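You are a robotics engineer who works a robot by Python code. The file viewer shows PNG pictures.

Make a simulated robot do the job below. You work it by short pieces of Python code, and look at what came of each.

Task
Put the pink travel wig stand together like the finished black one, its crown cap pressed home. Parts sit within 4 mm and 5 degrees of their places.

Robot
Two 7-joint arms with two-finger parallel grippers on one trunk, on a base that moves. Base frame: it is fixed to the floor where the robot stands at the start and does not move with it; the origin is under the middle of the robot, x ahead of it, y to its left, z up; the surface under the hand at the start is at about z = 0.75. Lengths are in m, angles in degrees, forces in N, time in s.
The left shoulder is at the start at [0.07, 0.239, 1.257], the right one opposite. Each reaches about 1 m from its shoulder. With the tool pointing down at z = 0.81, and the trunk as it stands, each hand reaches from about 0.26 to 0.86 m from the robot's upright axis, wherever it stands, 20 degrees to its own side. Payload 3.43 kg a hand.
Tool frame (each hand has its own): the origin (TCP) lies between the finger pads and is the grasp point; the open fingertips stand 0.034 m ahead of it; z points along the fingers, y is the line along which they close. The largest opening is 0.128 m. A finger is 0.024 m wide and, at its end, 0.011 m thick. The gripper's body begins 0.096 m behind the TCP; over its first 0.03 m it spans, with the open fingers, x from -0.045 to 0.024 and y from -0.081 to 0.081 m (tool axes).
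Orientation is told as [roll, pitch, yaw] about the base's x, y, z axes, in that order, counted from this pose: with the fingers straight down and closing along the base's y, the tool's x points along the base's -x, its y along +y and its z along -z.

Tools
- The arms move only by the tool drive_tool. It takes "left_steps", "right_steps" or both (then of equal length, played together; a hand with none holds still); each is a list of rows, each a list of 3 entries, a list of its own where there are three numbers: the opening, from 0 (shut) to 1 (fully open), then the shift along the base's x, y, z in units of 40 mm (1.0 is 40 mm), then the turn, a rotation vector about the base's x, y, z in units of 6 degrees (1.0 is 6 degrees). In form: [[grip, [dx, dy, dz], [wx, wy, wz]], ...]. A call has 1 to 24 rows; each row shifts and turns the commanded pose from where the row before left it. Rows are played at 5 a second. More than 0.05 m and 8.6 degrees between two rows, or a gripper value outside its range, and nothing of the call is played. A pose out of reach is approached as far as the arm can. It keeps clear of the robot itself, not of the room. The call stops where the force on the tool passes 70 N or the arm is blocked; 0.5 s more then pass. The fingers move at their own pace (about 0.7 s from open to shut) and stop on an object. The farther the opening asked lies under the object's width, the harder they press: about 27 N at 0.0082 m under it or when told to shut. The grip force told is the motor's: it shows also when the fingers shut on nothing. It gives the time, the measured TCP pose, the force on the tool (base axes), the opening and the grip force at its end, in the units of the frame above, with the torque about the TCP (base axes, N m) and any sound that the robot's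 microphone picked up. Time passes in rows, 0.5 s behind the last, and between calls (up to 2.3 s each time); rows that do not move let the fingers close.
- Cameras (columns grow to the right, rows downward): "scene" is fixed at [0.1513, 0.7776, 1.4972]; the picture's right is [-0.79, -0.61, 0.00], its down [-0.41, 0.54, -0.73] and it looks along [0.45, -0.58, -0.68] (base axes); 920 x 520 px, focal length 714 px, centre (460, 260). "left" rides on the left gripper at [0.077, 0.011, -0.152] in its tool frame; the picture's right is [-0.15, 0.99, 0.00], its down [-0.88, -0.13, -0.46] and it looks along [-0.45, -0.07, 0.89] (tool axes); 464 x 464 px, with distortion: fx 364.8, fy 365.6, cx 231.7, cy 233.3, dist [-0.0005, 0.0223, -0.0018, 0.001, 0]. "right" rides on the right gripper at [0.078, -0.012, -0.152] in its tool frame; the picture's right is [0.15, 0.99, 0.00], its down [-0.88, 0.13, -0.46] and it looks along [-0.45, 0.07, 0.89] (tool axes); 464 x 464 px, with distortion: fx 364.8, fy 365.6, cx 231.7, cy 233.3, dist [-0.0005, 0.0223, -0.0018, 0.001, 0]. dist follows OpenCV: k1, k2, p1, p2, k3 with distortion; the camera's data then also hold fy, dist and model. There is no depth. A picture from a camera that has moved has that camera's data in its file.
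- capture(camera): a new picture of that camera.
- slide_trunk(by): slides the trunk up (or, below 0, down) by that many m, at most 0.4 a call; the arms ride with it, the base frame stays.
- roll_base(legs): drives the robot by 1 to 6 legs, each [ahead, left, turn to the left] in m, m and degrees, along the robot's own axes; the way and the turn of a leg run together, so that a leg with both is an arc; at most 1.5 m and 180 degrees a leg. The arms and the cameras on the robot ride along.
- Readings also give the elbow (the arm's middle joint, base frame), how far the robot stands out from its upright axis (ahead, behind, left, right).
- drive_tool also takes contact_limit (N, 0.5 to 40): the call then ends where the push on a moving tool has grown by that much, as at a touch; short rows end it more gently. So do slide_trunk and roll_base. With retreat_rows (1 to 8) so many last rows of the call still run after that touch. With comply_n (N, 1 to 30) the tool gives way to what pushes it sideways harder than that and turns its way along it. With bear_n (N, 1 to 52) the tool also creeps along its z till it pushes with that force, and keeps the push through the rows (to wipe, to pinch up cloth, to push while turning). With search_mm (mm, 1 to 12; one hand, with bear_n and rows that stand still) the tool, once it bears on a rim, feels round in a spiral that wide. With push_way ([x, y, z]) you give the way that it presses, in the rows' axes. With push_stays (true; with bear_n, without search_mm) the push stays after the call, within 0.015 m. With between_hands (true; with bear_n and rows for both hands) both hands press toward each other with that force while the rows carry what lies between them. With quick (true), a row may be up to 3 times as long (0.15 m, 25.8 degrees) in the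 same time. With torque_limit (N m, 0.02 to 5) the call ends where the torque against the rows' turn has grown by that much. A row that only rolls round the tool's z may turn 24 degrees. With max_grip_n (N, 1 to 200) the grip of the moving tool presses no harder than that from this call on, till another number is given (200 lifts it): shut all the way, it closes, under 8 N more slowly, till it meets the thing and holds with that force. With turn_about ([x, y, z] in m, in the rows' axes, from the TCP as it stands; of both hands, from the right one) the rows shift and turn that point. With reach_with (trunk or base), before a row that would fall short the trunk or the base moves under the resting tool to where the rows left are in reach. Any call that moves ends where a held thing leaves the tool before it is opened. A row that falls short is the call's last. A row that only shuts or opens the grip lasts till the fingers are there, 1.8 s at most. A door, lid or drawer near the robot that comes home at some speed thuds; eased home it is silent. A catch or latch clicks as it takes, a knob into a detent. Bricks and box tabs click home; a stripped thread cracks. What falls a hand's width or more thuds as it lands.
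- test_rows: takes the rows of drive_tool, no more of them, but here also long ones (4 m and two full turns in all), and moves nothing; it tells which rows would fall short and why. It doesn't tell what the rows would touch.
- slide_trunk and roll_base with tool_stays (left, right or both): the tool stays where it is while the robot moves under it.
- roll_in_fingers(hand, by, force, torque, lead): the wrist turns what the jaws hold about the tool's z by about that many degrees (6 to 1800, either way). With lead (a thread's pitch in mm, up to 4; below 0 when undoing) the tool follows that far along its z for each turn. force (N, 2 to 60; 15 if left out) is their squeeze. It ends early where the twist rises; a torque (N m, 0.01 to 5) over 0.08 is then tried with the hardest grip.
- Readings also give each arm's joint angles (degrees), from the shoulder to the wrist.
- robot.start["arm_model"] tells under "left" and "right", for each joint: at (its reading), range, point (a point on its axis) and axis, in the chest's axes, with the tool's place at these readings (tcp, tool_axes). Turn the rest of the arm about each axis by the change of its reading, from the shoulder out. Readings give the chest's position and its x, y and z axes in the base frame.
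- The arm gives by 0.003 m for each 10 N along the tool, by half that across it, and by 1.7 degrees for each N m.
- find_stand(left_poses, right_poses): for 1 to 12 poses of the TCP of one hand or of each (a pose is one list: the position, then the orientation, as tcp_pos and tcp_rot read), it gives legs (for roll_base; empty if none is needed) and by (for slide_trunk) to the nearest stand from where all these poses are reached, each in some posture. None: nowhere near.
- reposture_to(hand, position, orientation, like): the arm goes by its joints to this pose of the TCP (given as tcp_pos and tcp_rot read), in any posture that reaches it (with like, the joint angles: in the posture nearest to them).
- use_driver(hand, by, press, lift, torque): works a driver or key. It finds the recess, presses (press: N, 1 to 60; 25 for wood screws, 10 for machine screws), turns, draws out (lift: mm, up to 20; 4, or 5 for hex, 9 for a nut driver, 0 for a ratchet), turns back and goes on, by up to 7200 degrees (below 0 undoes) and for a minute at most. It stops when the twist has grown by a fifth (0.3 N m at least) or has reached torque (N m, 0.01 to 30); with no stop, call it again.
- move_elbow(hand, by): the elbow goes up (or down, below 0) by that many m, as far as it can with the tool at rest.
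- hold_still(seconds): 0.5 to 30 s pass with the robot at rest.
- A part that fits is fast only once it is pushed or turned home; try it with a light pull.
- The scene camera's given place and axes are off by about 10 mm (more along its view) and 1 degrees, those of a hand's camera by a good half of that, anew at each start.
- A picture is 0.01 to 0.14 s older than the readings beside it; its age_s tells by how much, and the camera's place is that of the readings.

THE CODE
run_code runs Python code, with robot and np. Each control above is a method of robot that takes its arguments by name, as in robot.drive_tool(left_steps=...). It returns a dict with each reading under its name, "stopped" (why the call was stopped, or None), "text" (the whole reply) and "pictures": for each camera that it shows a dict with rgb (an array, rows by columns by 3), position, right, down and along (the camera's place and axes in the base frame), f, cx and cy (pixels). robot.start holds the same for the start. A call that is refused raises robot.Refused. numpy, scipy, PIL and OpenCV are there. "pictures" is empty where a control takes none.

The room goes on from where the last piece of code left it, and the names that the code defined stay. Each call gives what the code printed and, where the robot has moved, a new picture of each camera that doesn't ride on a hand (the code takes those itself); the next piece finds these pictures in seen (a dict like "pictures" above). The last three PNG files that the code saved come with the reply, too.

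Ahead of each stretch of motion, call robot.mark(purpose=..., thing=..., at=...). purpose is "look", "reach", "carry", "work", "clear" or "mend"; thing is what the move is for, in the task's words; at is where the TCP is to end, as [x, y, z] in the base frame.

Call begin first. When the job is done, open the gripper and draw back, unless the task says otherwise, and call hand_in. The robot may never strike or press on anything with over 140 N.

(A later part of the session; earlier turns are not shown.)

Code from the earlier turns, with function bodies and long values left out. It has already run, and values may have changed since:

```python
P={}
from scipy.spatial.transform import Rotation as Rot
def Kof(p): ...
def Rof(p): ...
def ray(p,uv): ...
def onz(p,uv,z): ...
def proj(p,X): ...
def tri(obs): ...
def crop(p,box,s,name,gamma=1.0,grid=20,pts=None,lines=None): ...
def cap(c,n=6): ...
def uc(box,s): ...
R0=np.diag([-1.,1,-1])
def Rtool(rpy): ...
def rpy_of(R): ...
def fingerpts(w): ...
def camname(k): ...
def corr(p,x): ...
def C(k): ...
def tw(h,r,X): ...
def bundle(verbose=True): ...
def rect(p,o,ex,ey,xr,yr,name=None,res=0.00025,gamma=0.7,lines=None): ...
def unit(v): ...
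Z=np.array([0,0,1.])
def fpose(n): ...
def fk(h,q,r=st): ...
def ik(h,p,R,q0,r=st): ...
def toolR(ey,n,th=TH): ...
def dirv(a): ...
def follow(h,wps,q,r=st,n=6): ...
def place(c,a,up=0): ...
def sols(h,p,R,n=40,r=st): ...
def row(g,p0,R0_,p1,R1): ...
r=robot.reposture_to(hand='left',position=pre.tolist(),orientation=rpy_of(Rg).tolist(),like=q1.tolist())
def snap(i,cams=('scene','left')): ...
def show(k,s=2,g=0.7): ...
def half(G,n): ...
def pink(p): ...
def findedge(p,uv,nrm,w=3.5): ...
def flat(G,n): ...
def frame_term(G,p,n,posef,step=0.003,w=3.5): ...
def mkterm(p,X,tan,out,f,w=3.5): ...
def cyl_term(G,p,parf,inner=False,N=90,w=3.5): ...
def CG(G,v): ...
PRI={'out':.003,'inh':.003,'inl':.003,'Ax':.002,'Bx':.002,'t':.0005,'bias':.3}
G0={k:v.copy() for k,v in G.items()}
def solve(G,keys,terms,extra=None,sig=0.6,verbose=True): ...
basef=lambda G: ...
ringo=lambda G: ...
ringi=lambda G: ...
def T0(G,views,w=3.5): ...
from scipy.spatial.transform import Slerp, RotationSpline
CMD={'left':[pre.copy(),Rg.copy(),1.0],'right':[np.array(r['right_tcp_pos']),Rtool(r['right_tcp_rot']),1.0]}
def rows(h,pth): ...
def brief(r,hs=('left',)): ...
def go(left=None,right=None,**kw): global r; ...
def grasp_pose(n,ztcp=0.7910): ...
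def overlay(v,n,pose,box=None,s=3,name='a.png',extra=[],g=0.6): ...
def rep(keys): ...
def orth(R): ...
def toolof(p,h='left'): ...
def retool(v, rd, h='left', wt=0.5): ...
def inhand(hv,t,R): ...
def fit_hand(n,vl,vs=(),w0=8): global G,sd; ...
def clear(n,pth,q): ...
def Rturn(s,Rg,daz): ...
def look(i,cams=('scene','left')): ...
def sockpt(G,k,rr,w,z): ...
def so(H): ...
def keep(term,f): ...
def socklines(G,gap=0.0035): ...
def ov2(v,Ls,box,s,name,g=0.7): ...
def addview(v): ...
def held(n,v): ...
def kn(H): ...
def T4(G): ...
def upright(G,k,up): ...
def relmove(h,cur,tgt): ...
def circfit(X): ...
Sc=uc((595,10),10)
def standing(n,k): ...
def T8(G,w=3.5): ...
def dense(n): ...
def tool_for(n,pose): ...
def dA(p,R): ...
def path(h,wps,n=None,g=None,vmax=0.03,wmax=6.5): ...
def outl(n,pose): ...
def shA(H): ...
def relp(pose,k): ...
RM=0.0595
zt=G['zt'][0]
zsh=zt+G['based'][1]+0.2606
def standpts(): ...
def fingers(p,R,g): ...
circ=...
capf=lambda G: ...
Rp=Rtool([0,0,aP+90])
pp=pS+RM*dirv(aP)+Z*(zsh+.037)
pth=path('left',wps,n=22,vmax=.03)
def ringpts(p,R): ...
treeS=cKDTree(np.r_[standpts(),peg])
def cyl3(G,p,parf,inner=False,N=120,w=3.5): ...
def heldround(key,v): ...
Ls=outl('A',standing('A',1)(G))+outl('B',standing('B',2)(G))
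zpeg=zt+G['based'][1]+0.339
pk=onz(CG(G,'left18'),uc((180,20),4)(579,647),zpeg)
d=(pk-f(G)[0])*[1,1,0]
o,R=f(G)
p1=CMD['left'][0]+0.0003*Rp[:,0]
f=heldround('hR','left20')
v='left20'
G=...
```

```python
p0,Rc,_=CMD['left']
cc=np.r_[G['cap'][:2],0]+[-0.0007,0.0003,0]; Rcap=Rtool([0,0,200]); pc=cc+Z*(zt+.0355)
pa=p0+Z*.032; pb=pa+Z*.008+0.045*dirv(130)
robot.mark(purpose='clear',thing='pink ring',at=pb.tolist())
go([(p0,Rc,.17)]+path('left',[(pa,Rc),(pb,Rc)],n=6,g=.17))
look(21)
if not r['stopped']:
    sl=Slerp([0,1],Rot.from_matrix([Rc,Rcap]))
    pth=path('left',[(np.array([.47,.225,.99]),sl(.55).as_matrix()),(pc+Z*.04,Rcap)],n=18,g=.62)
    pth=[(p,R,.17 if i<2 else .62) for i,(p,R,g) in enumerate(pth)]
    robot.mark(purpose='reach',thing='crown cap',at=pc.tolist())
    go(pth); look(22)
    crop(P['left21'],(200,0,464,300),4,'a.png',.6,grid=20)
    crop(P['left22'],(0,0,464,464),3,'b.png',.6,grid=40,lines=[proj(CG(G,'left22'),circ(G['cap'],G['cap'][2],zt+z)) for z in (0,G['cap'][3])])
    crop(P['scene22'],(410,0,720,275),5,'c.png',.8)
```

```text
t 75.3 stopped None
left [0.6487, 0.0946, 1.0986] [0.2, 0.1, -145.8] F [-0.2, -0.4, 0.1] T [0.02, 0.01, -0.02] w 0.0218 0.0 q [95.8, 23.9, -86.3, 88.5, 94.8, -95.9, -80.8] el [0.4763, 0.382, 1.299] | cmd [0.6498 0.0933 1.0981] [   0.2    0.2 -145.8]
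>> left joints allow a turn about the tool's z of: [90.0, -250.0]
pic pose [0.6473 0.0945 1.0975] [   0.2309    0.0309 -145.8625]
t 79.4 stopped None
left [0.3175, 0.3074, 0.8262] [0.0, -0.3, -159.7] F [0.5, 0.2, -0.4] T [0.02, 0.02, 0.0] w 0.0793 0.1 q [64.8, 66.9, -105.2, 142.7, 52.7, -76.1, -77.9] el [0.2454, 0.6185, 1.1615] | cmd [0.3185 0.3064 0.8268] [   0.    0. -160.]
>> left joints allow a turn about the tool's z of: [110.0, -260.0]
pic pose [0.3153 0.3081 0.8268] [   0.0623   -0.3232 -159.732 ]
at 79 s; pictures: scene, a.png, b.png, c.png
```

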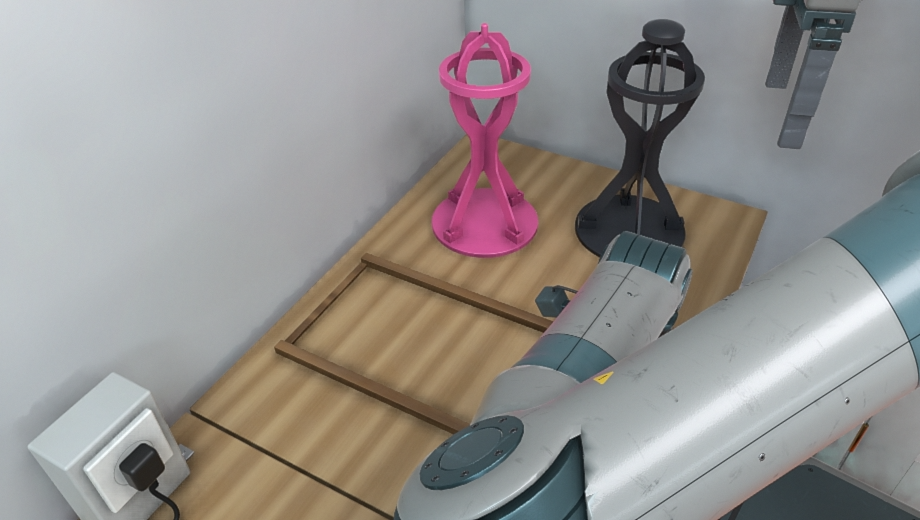

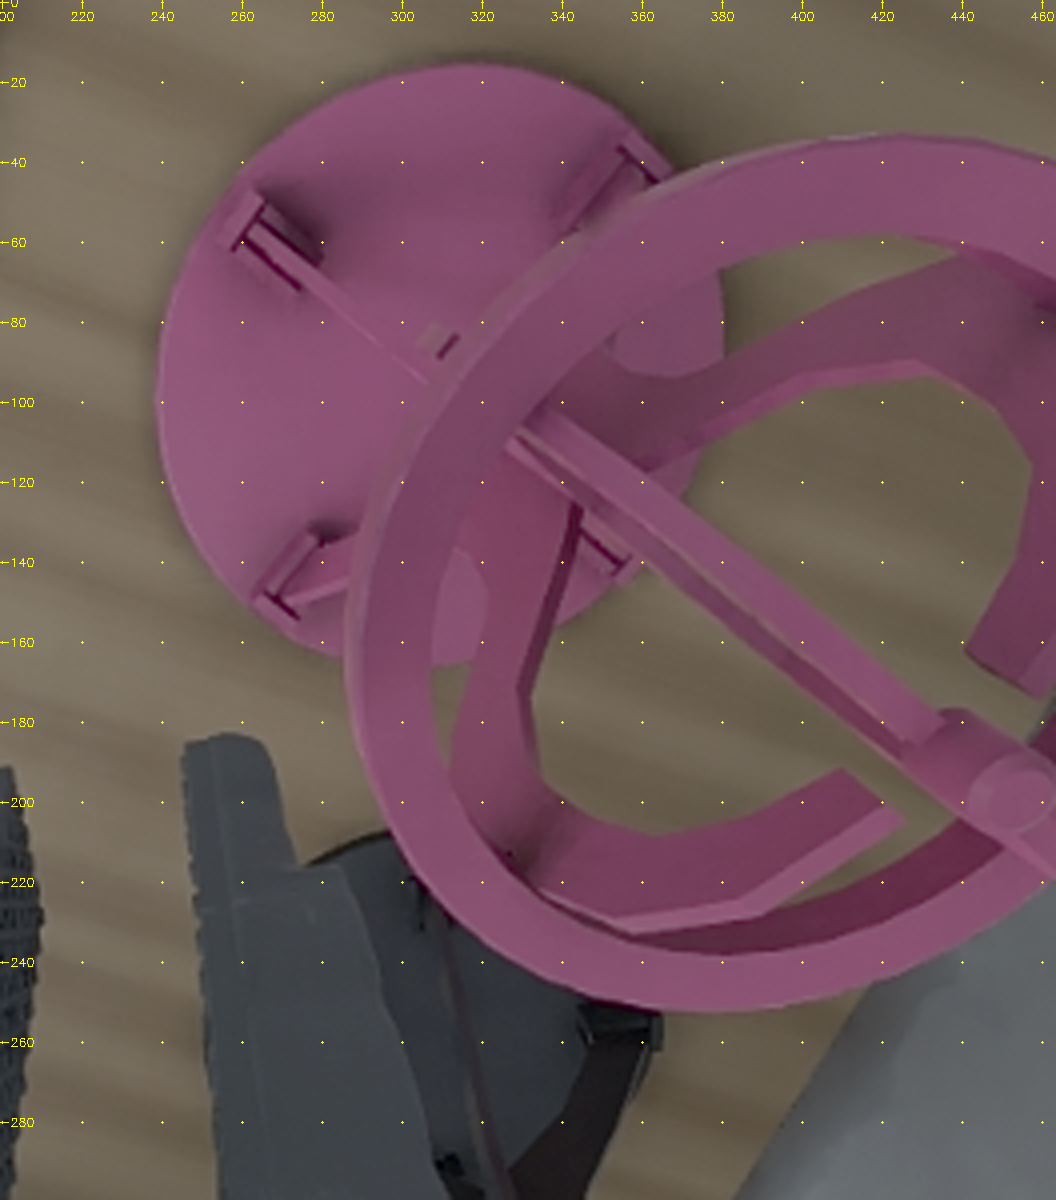

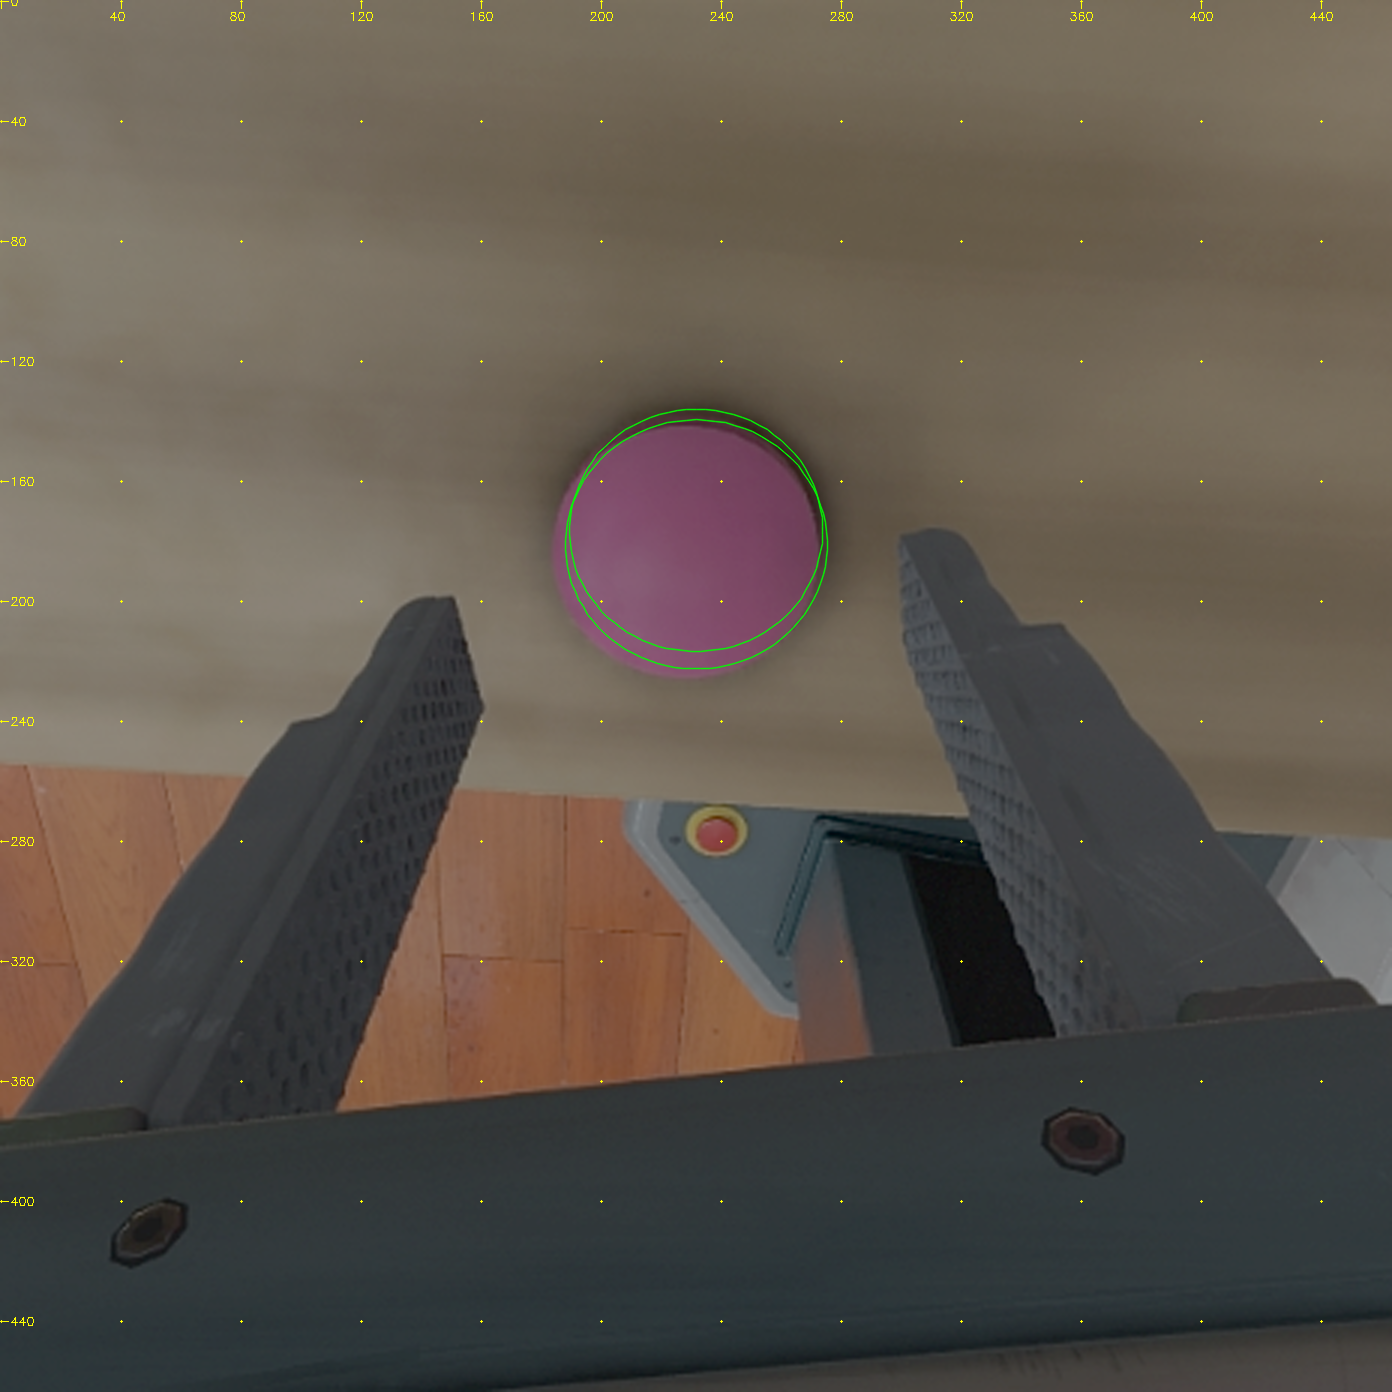

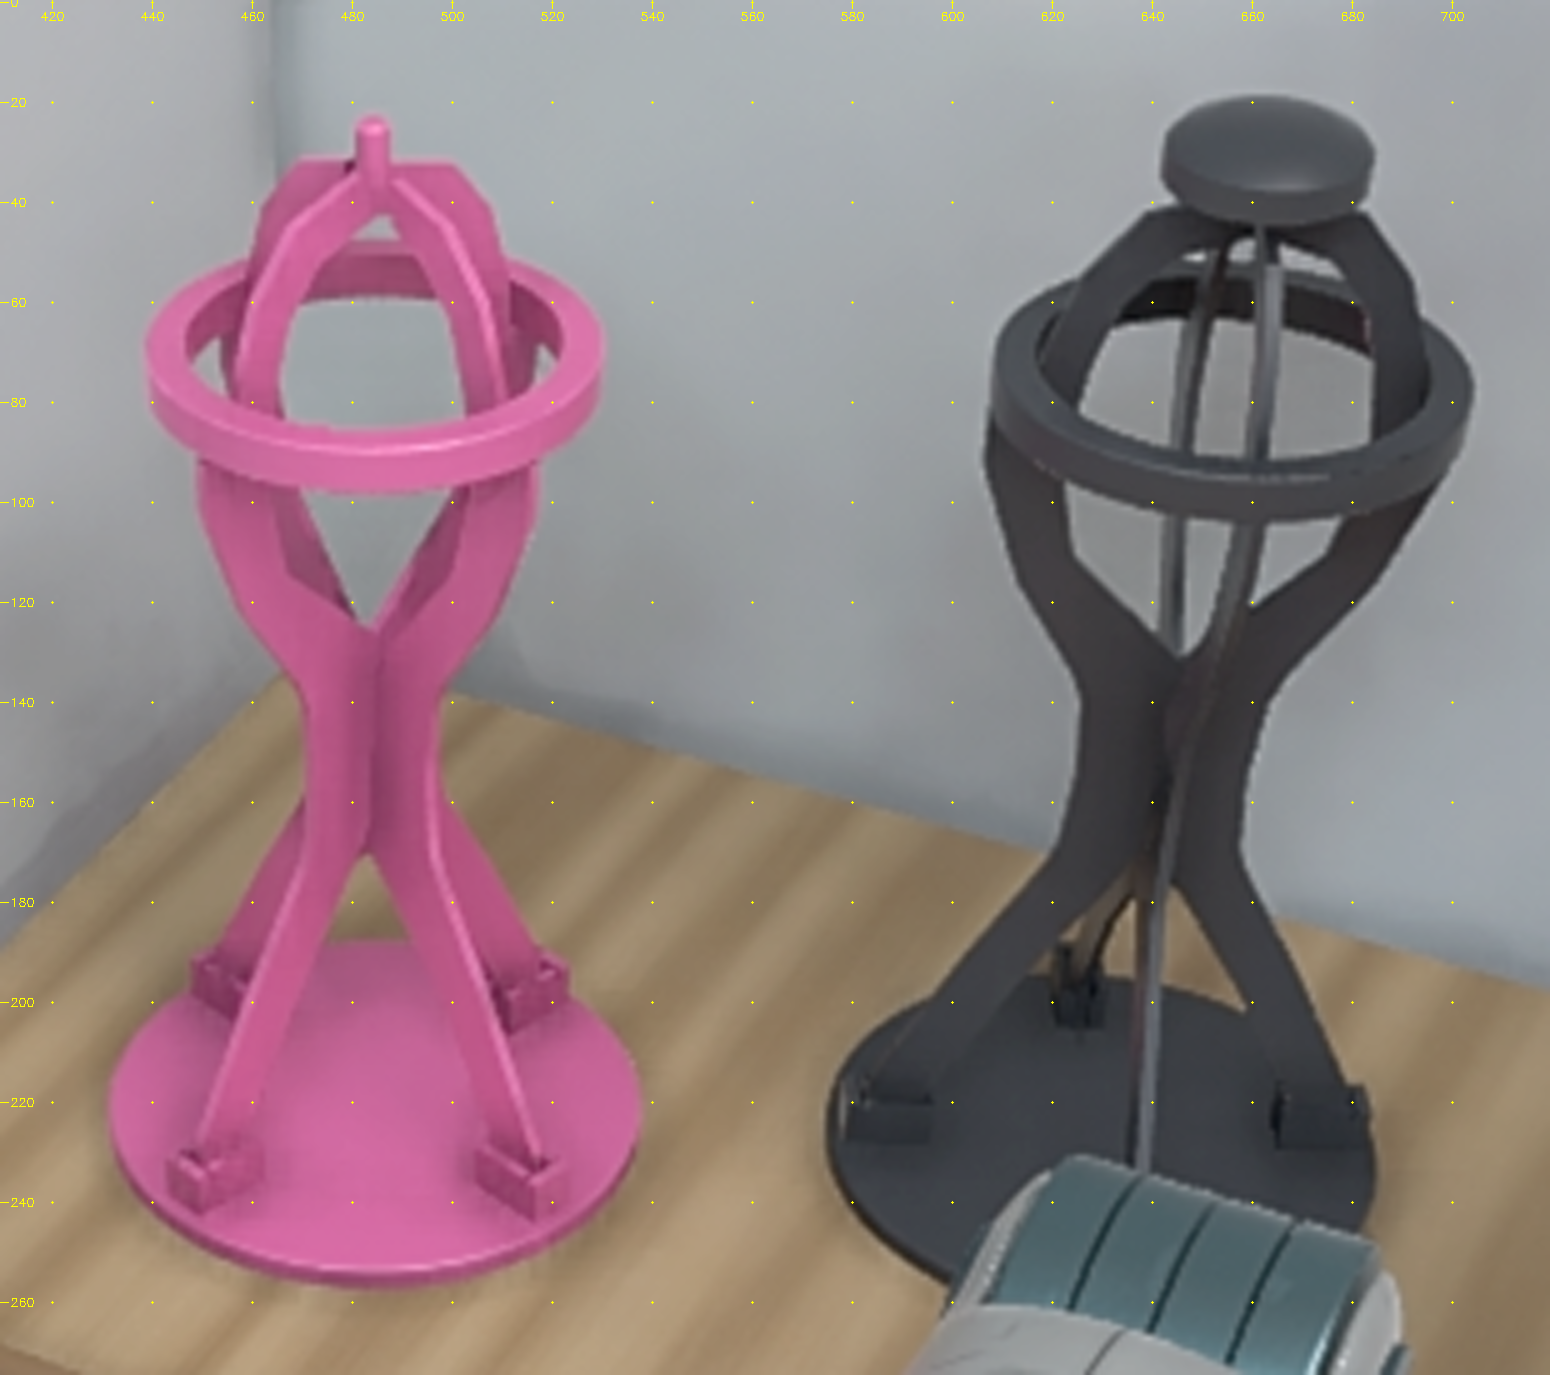

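```python
G0['cap']=G['cap'].copy(); PRI['cap']=np.array([.01,.01,.0003,.0003])
for it in range(3): G,sd=solve(G,['cap'],[('left22',cyl_term(G,CG(G,'left22'),capf,N=160,w=8 if it==0 else 3.5))],verbose=it==2)
rep(['cap'])
t,R=toolof(P['left22']); off=(CMD['left'][0]-t)*[1,1,0]
pc=np.r_[G['cap'][:2],zt+.0352]+off*0.7; print(pc)
robot.mark(purpose='reach',thing='crown cap',at=pc.tolist())
go(path('left',[(pc,Rcap)],n=5),contact_limit=6)
go([(*CMD['left'][:2],0.0)]*2)
look(23)
def fitcap(v,tilt=0.01):
    global G,sd
    f=heldround('hC',v); G0['hC']=G['hC'].copy(); PRI['hC']=np.array([tilt,tilt,.01,.01,.01])
    for it in range(3):
        G,sd=solve(G,['hC'],[(v,cyl3(G,CG(G,v),lambda G:(*f(G),G['cap'][2],G['cap'][3]),w=6 if it==0 else 3.5))],verbose=it==2)
    rep(['hC']); return f(G)
def caplines(v):
    o,R=heldround('hC',v)(G); return [o+circ([0,0],G['cap'][2],z)@R.T for z in(0,G['cap'][3])]
G['hC']=np.array([0,0,0,0,.0352]); print(fitcap('left23'))
crop(P['left23'],(140,130,320,300),6,'a.png',.6,grid=20,lines=[proj(CG(G,'left23'),e) for e in caplines('left23')])
# black cap's underside above its own ring's underside
s1=CG(G,'scene1'); bk=np.array([.5063,-.1164])
for nm,uv in(('bottom',Sc(690,353)),('rim',Sc(700,283))):
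    d=ray(s1,uv)[0]; ts=np.linspace(.9,1.15,2501); X=s1['position']+ts[:,None]*d; i=np.argmax(np.linalg.norm(X[:,:2]-bk,axis=1)<G['cap'][2]); print(nm,X[i])
print(tri([(CG(G,'left18'),uc((180,20),4)(579,647)),(CG(G,'left19'),uc((180,20),4)(743,869)),(CG(G,'left21'),uc((200,0),4)(1018,796)),(CG(G,'scene22'),uc((410,0),5)(372,125))]))
```

```text
[('left22', 160, 0.25)]
cap [317.  307.8  27.3   8.5] [0.1 0.  0.1 0.3]
[0.3184 0.3068 0.7865]
t 81.6 stopped None
left [0.317, 0.3083, 0.7862] [0.1, -0.4, -159.8] F [0.1, -0.2, -0.3] T [-0.06, 0.0, -0.02] w 0.0793 0.0 q [60.5, 65.2, -106.6, 138.3, 47.9, -72.7, -78.0] el [0.2469, 0.6157, 1.1421] | cmd [0.3184 0.3068 0.7865] [   0.    0. -160.]
>> left joints allow a turn about the tool's z of: [110.0, -260.0]
t 82.7 stopped None
left [0.3171, 0.3085, 0.786] [-0.1, -0.3, -159.7] F [-0.4, 0.3, -0.2] T [0.01, 0.03, 0.01] w 0.0526 26.6 q [60.4, 65.2, -106.6, 138.3, 47.8, -72.7, -78.0] el [0.2469, 0.6157, 1.1421] | cmd [0.3184 0.3068 0.7865] [   0.    0. -160.]
>> left joints allow a turn about the tool's z of: [110.0, -260.0]
pic pose [0.3157 0.3081 0.7862] [   0.0817   -0.3285 -159.6959]
[('left23', 112, 0.67)]
hC [  2.8 -10.4   0.6  -0.3  36.5] [8.5 8.3 0.2 0.1 0.3]
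(array([0.3167, 0.3088, 0.7497]), array([[-0.9378,  0.347 ,  0.014 ],
       [-0.3469, -0.9379,  0.0079],
       [ 0.0159,  0.0026,  0.9999]]))
bottom [ 0.493  -0.0925  1.0843]
rim [ 0.4933 -0.0925  1.094 ]
(array([0.71  , 0.0117, 1.0963]), [array([-0.8, -0.6]), array([0. , 1.9]), array([ 1.6, -1.6]), array([0.3, 0.1])])
at 83 s; pictures: scene, a.png
```

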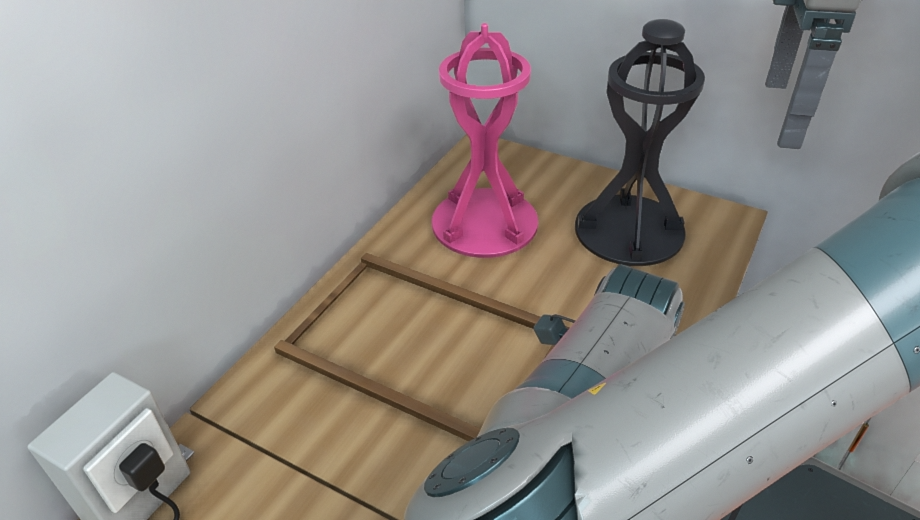

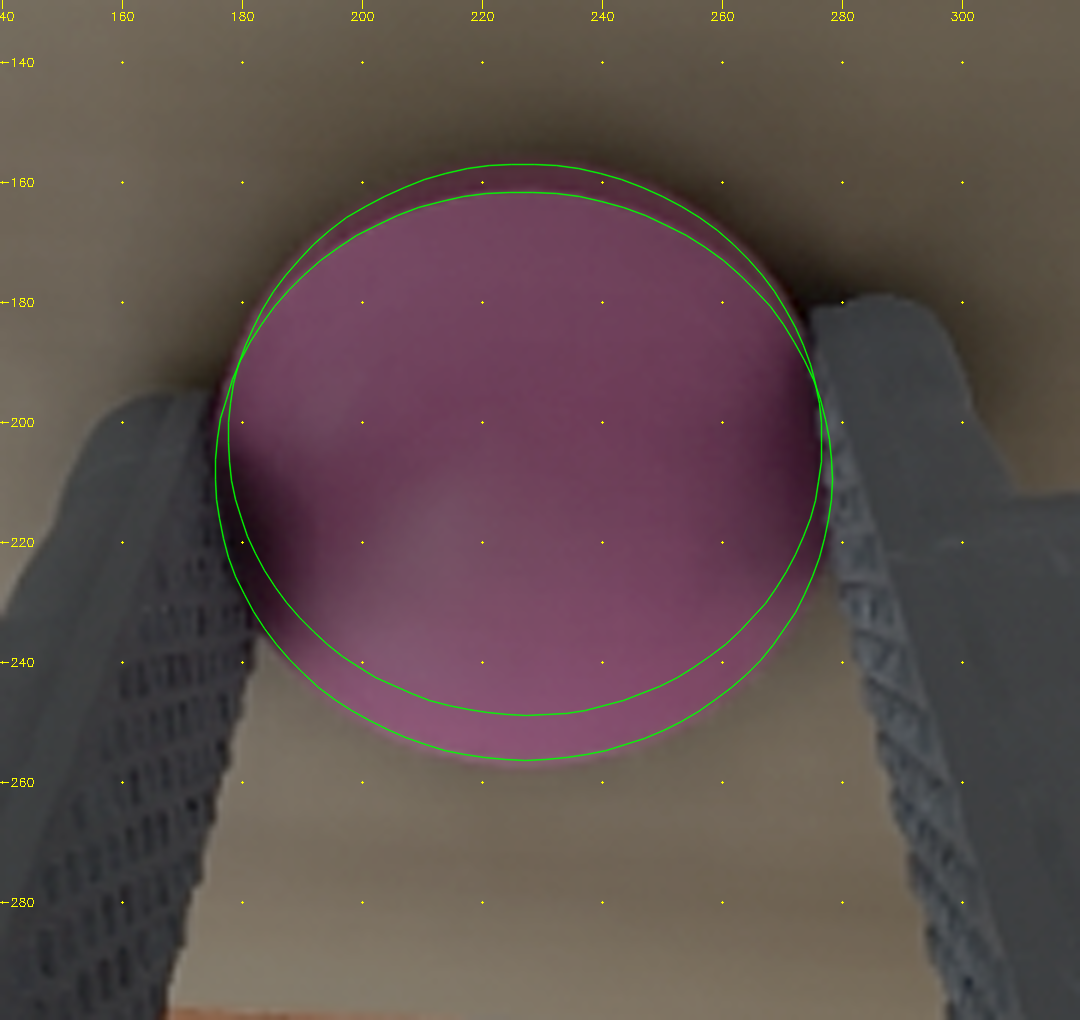

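```python
pk=np.array([.710,.0117,1.0963])
pe=pk+Z*(.036+.014)+0.035*dirv(178)
sl=Slerp([0,1],Rot.from_matrix([Rcap,Rp]))
pth=path('left',[(pc+[.006,-.003,.035],Rcap),(np.array([.46,.21,1.0]),sl(.45).as_matrix()),(np.array([.60,.085,1.135]),sl(.85).as_matrix()),(pe,Rp)],n=22)
print([round(float(treeS.query(p+circ([0,0],.04,.036)@R.T)[0].min()),3) for p,R,g in pth])
txt=robot.test_rows(left_steps=rows('left',pth+[(pk+Z*.05,Rp,0),(pk+Z*.015,Rp,0)]))['text']; print(txt)
assert txt.startswith('every')
robot.mark(purpose='carry',thing='crown cap',at=(pk+Z*.024).tolist())
go(pth); look(24); print(fitcap('left24'))
crop(P['left24'],(160,100,330,270),8,'a.png',.6,grid=20,lines=[proj(CG(G,'left24'),e) for e in caplines('left24')],pts=proj(CG(G,'left24'),pk))
```

```text
[0.383, 0.379, 0.369, 0.356, 0.342, 0.327, 0.313, 0.285, 0.257, 0.23, 0.204, 0.181, 0.158, 0.138, 0.12, 0.104, 0.081, 0.06, 0.039, 0.026, 0.013, 0.013]
every row is in reach
t 88.3 stopped None
left [0.6751, 0.0136, 1.143] [-0.1, -0.2, -145.5] F [-0.4, 0.2, -0.4] T [0.01, 0.01, 0.01] w 0.0526 26.6 q [99.5, 11.8, -85.4, 73.9, 97.1, -98.7, -82.5] el [0.4913, 0.2937, 1.3293] | cmd [0.675  0.0129 1.1463] [   0.     0.  -145.6]
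>> left joints allow a turn about the tool's z of: [80.0, -260.0]
pic pose [0.6729 0.0154 1.1445] [  -0.0062   -0.0762 -145.4497]
[('left24', 94, 0.86)]
hC [ 12.4 -30.7   0.5  -0.2  35.8] [8.5 8.9 0.2 0.1 0.3]
(array([0.6742, 0.0149, 1.108 ]), array([[-0.8235,  0.5669,  0.0207],
       [-0.5663, -0.8237,  0.0283],
       [ 0.0331,  0.0115,  0.9994]]))
at 88 s; pictures: scene, a.png
```

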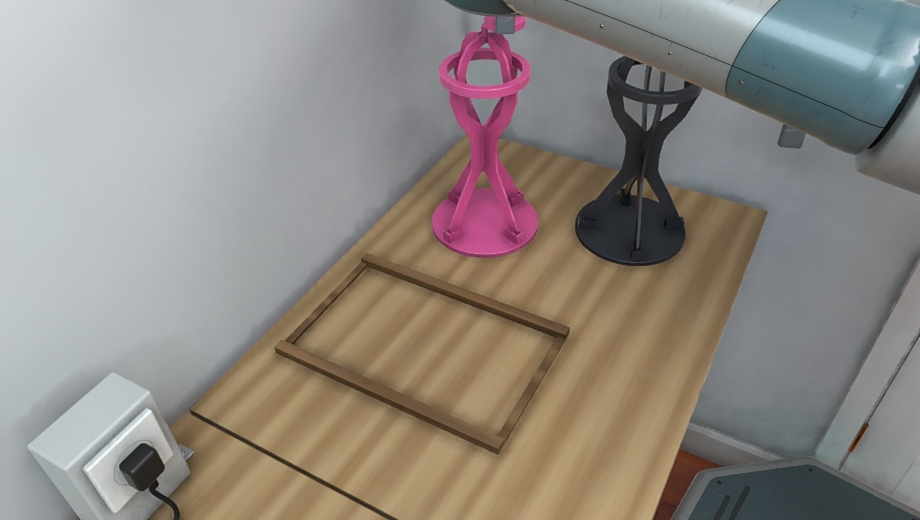

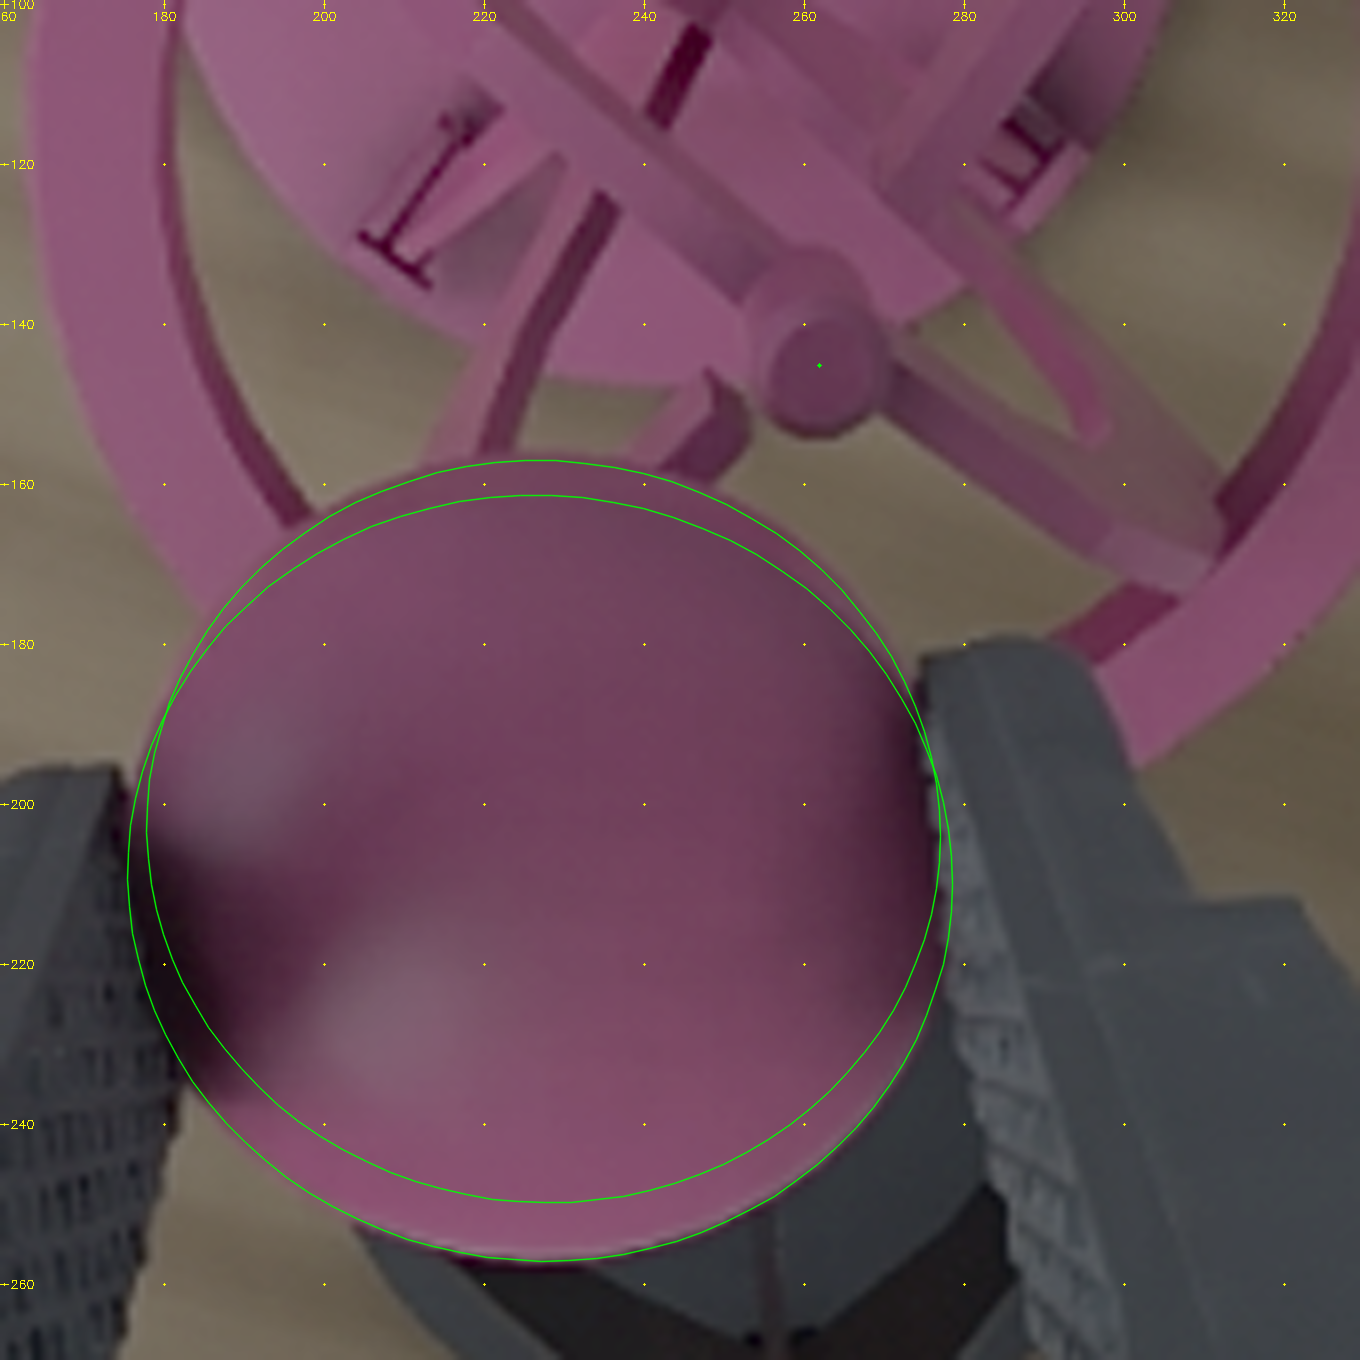

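```python
G['hC']=np.array([0,0,.0006,-.0003,.036])
def fitring(v,vs=()):
    global G,sd
    G['rs']=np.array([.711,.0115,zsh]); G0['rs']=G['rs'].copy(); PRI['rs']=np.array([.01,.01,.002])
    for it in range(3):
        G,sd=solve(G,['rs'],[(u,cyl3(G,CG(G,u),lambda G,i=i:(G['rs'],np.eye(3),G['ringd'][i],G['ringd'][2]),bool(i),N=240,w=6 if it==0 else 3.5)) for i in(0,1) for u in (v,)+tuple(vs)],verbose=it==2)
    return G['rs'].copy()
r24=fitring('left24'); uvp=uc((160,100),8)(817,379)
pk2=onz(CG(G,'left24'),uvp,1.0965); print(r24,pk2,onz(CG(G,'left24'),uvp,r24[2]+.0773)-r24)
co=heldround('hC','left24')(G)[0]; d=pk2+Z*.004-co; print(d)
p1=CMD['left'][0]+d
go(path('left',[(p1,Rp)],n=4)); look(25)
r25=fitring('left25'); co=heldround('hC','left25')(G)[0]; print(r25,co,co-r25)
crop(P['left25'],(110,60,340,290),6,'a.png',.6,grid=20); crop(P['scene25'],(430,0,540,110),9,'b.png',.9)
```

```text
[('left24', 147, 0.21), ('left24', 86, 0.21)]
[0.7101 0.0106 1.0202] [0.7092 0.0114 1.0965] [-0.0008  0.001   0.0773]
[ 0.0349 -0.0036 -0.0073]
t 89.7 stopped None
left [0.7077, 0.011, 1.139] [-0.1, -0.2, -145.5] F [0.4, 0.6, -0.6] T [-0.02, 0.0, 0.01] w 0.0526 26.8 q [99.6, 8.5, -87.0, 64.2, 96.6, -97.9, -89.0] el [0.4925, 0.2709, 1.3256] | cmd [0.71   0.0093 1.139 ] [   0.     0.  -145.6]
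>> left joints allow a turn about the tool's z of: [80.0, -260.0]
pic pose [0.7064 0.0131 1.1365] [   0.0684   -0.14   -145.5146]
[('left25', 111, 0.32), ('left25', 74, 0.27)]
[0.7097 0.0111 1.0207] [0.7073 0.0126 1.1017] [-0.0024  0.0015  0.0811]
at 90 s; pictures: scene, a.png, b.png
```

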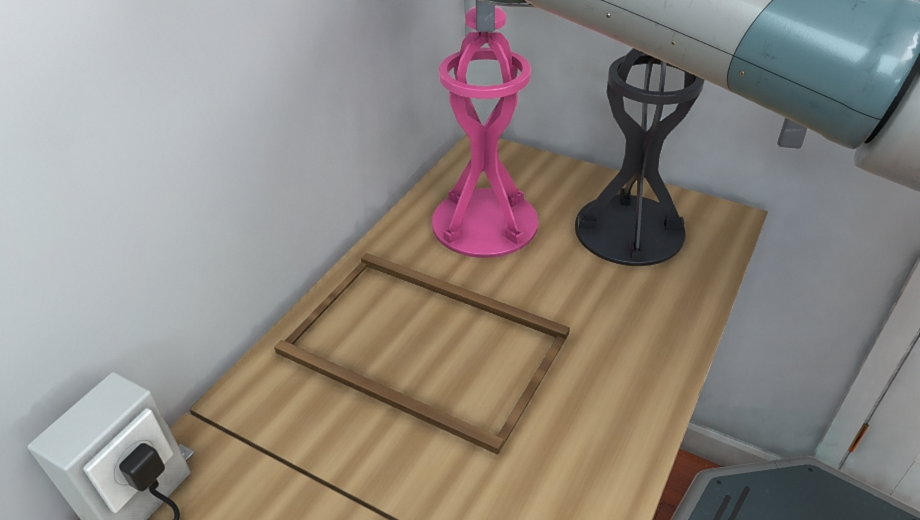

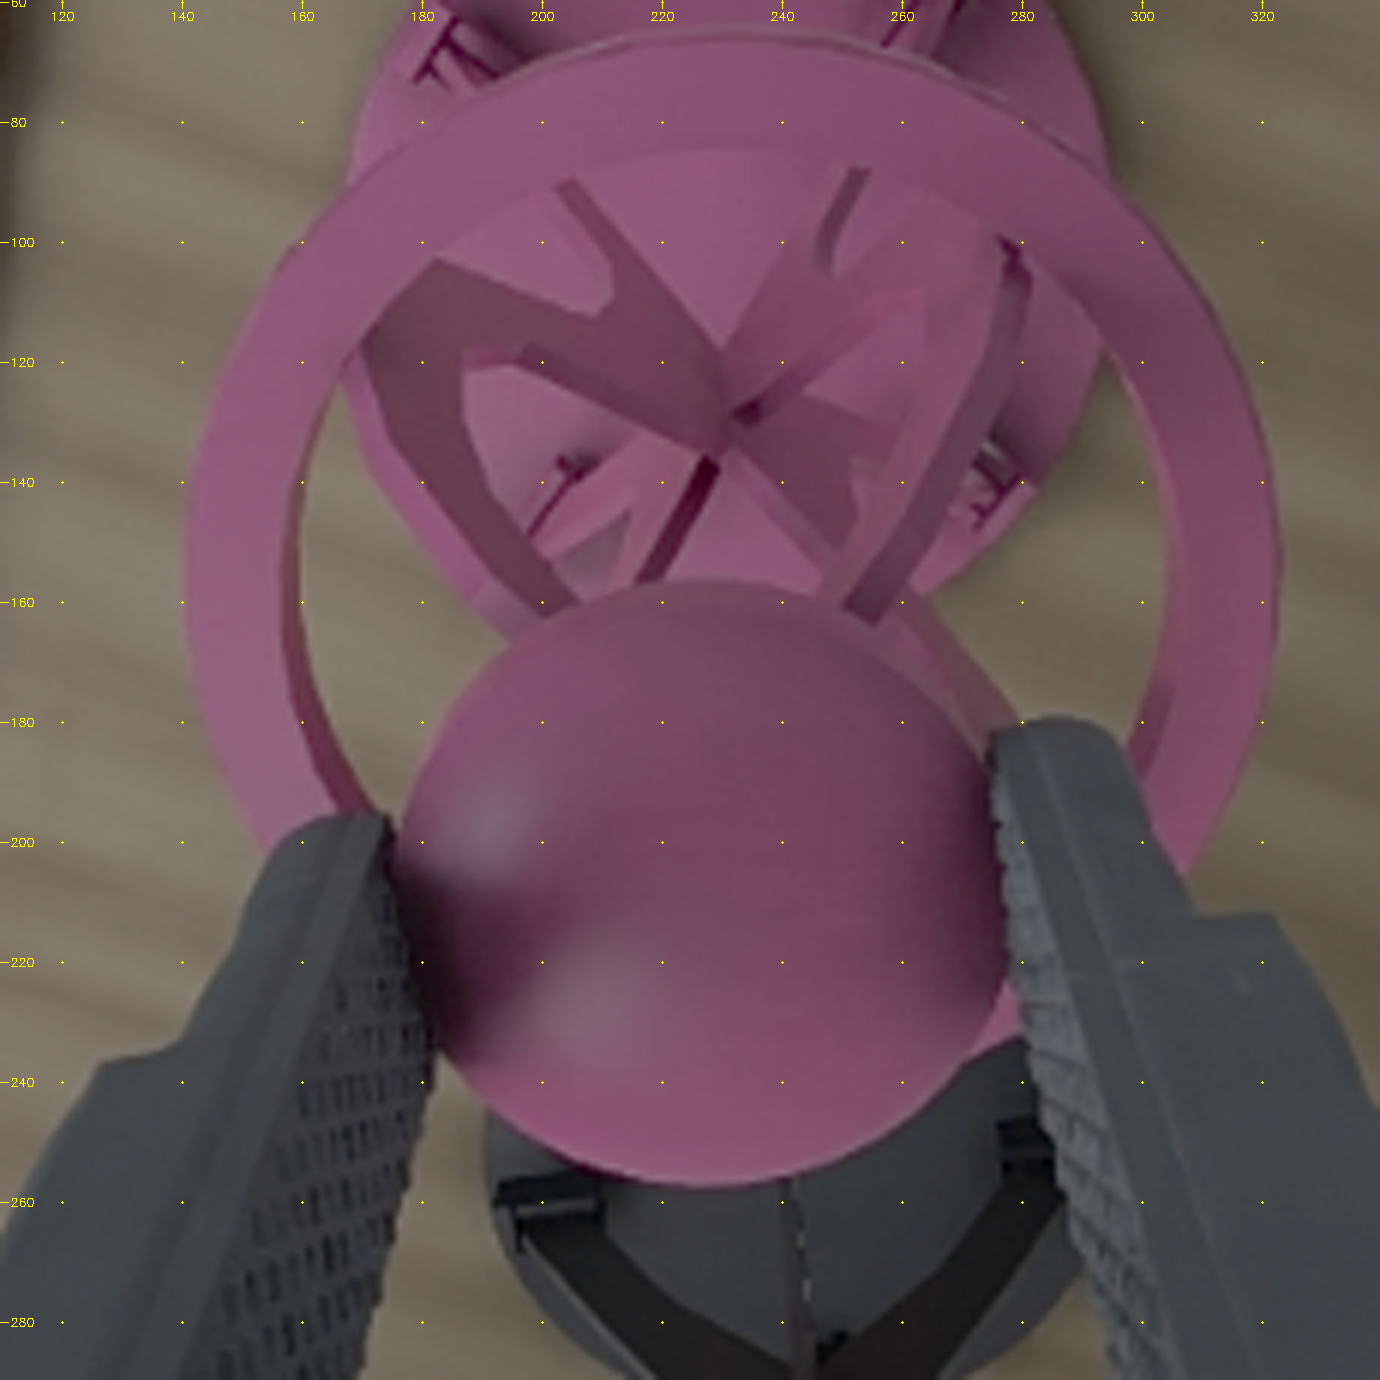

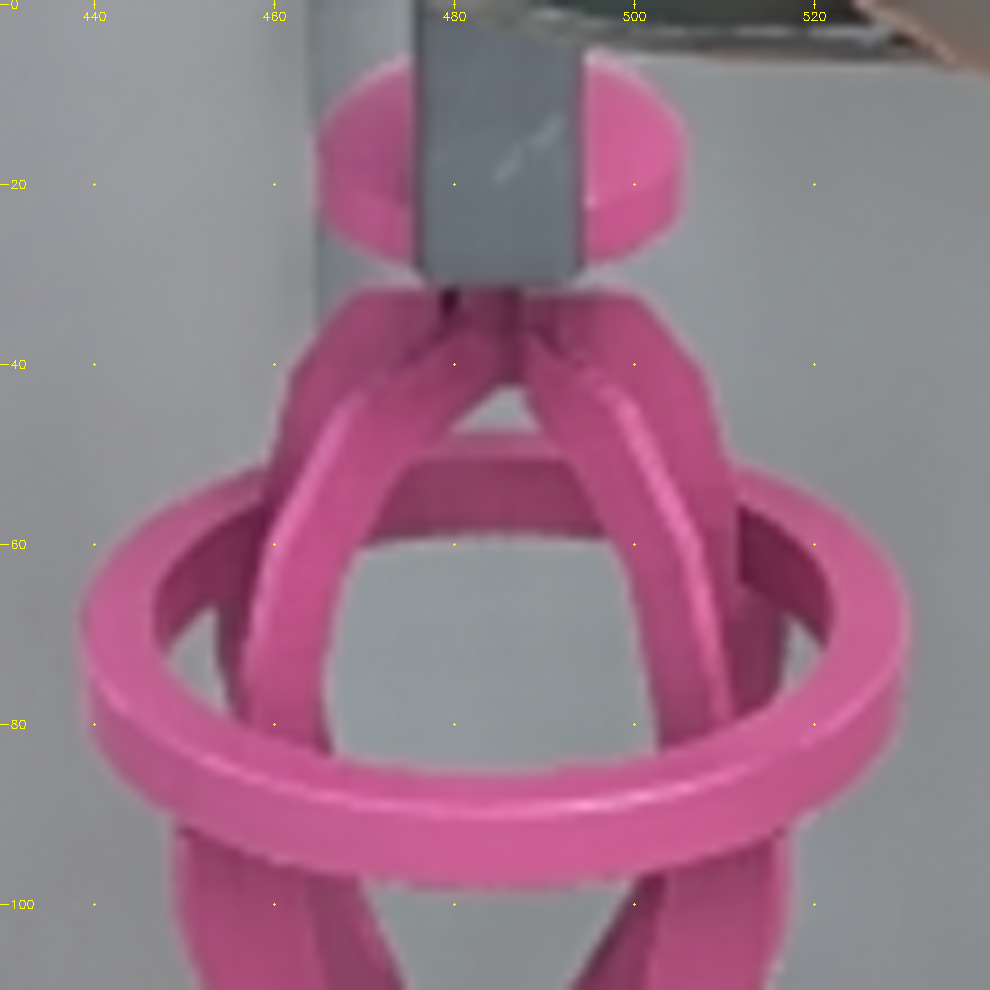

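```python
p1=CMD['left'][0]+[.0016,-.0002,0]
robot.mark(purpose='work',thing='crown cap',at=(p1-Z*.017).tolist())
go([(p1-Z*d,Rp,0.0) for d in [.0005,.002]+list(np.arange(.004,.0201,.002))],contact_limit=6)
look(26)
r26=fitring('left26'); co=heldround('hC','left26')(G)[0]; print(r26,co,co-r26)
crop(P['left26'],(110,60,340,290),5,'a.png',.6,grid=20,lines=[proj(CG(G,'left26'),e) for e in caplines('left26')]); crop(P['scene26'],(430,0,540,110),9,'b.png',.9)
```

```text
t 92.5 stopped stopped in row 11 (left hand): the force on the tool changed by as much as was asked; the commanded pose now lies on the row's line, as far along as the tool got
left [0.711, 0.0102, 1.1253] [-0.1, -0.3, -145.4] F [-0.3, 0.7, 2.2] T [-0.02, 0.02, 0.0] w 0.0526 27.3 q [98.3, 8.5, -87.0, 64.1, 95.7, -97.2, -89.2] el [0.4949, 0.2703, 1.319] | cmd [0.711  0.0102 1.1253] [  -0.1   -0.3 -145.4]
>> left joints allow a turn about the tool's z of: [80.0, -260.0]
>> stopped in row 11 (left hand): the force on the tool changed by as much as was asked; the commanded pose now lies on the row's line, as far along as the tool got
pic pose [0.7098 0.0098 1.125 ] [   0.1945   -0.2823 -145.4416]
[('left26', 137, 0.45), ('left26', 70, 0.4)]
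[0.7109 0.0094 1.0219] [0.7106 0.0105 1.0891] [-0.0003  0.0011  0.0672]
at 93 s; pictures: scene, a.png, b.png
```

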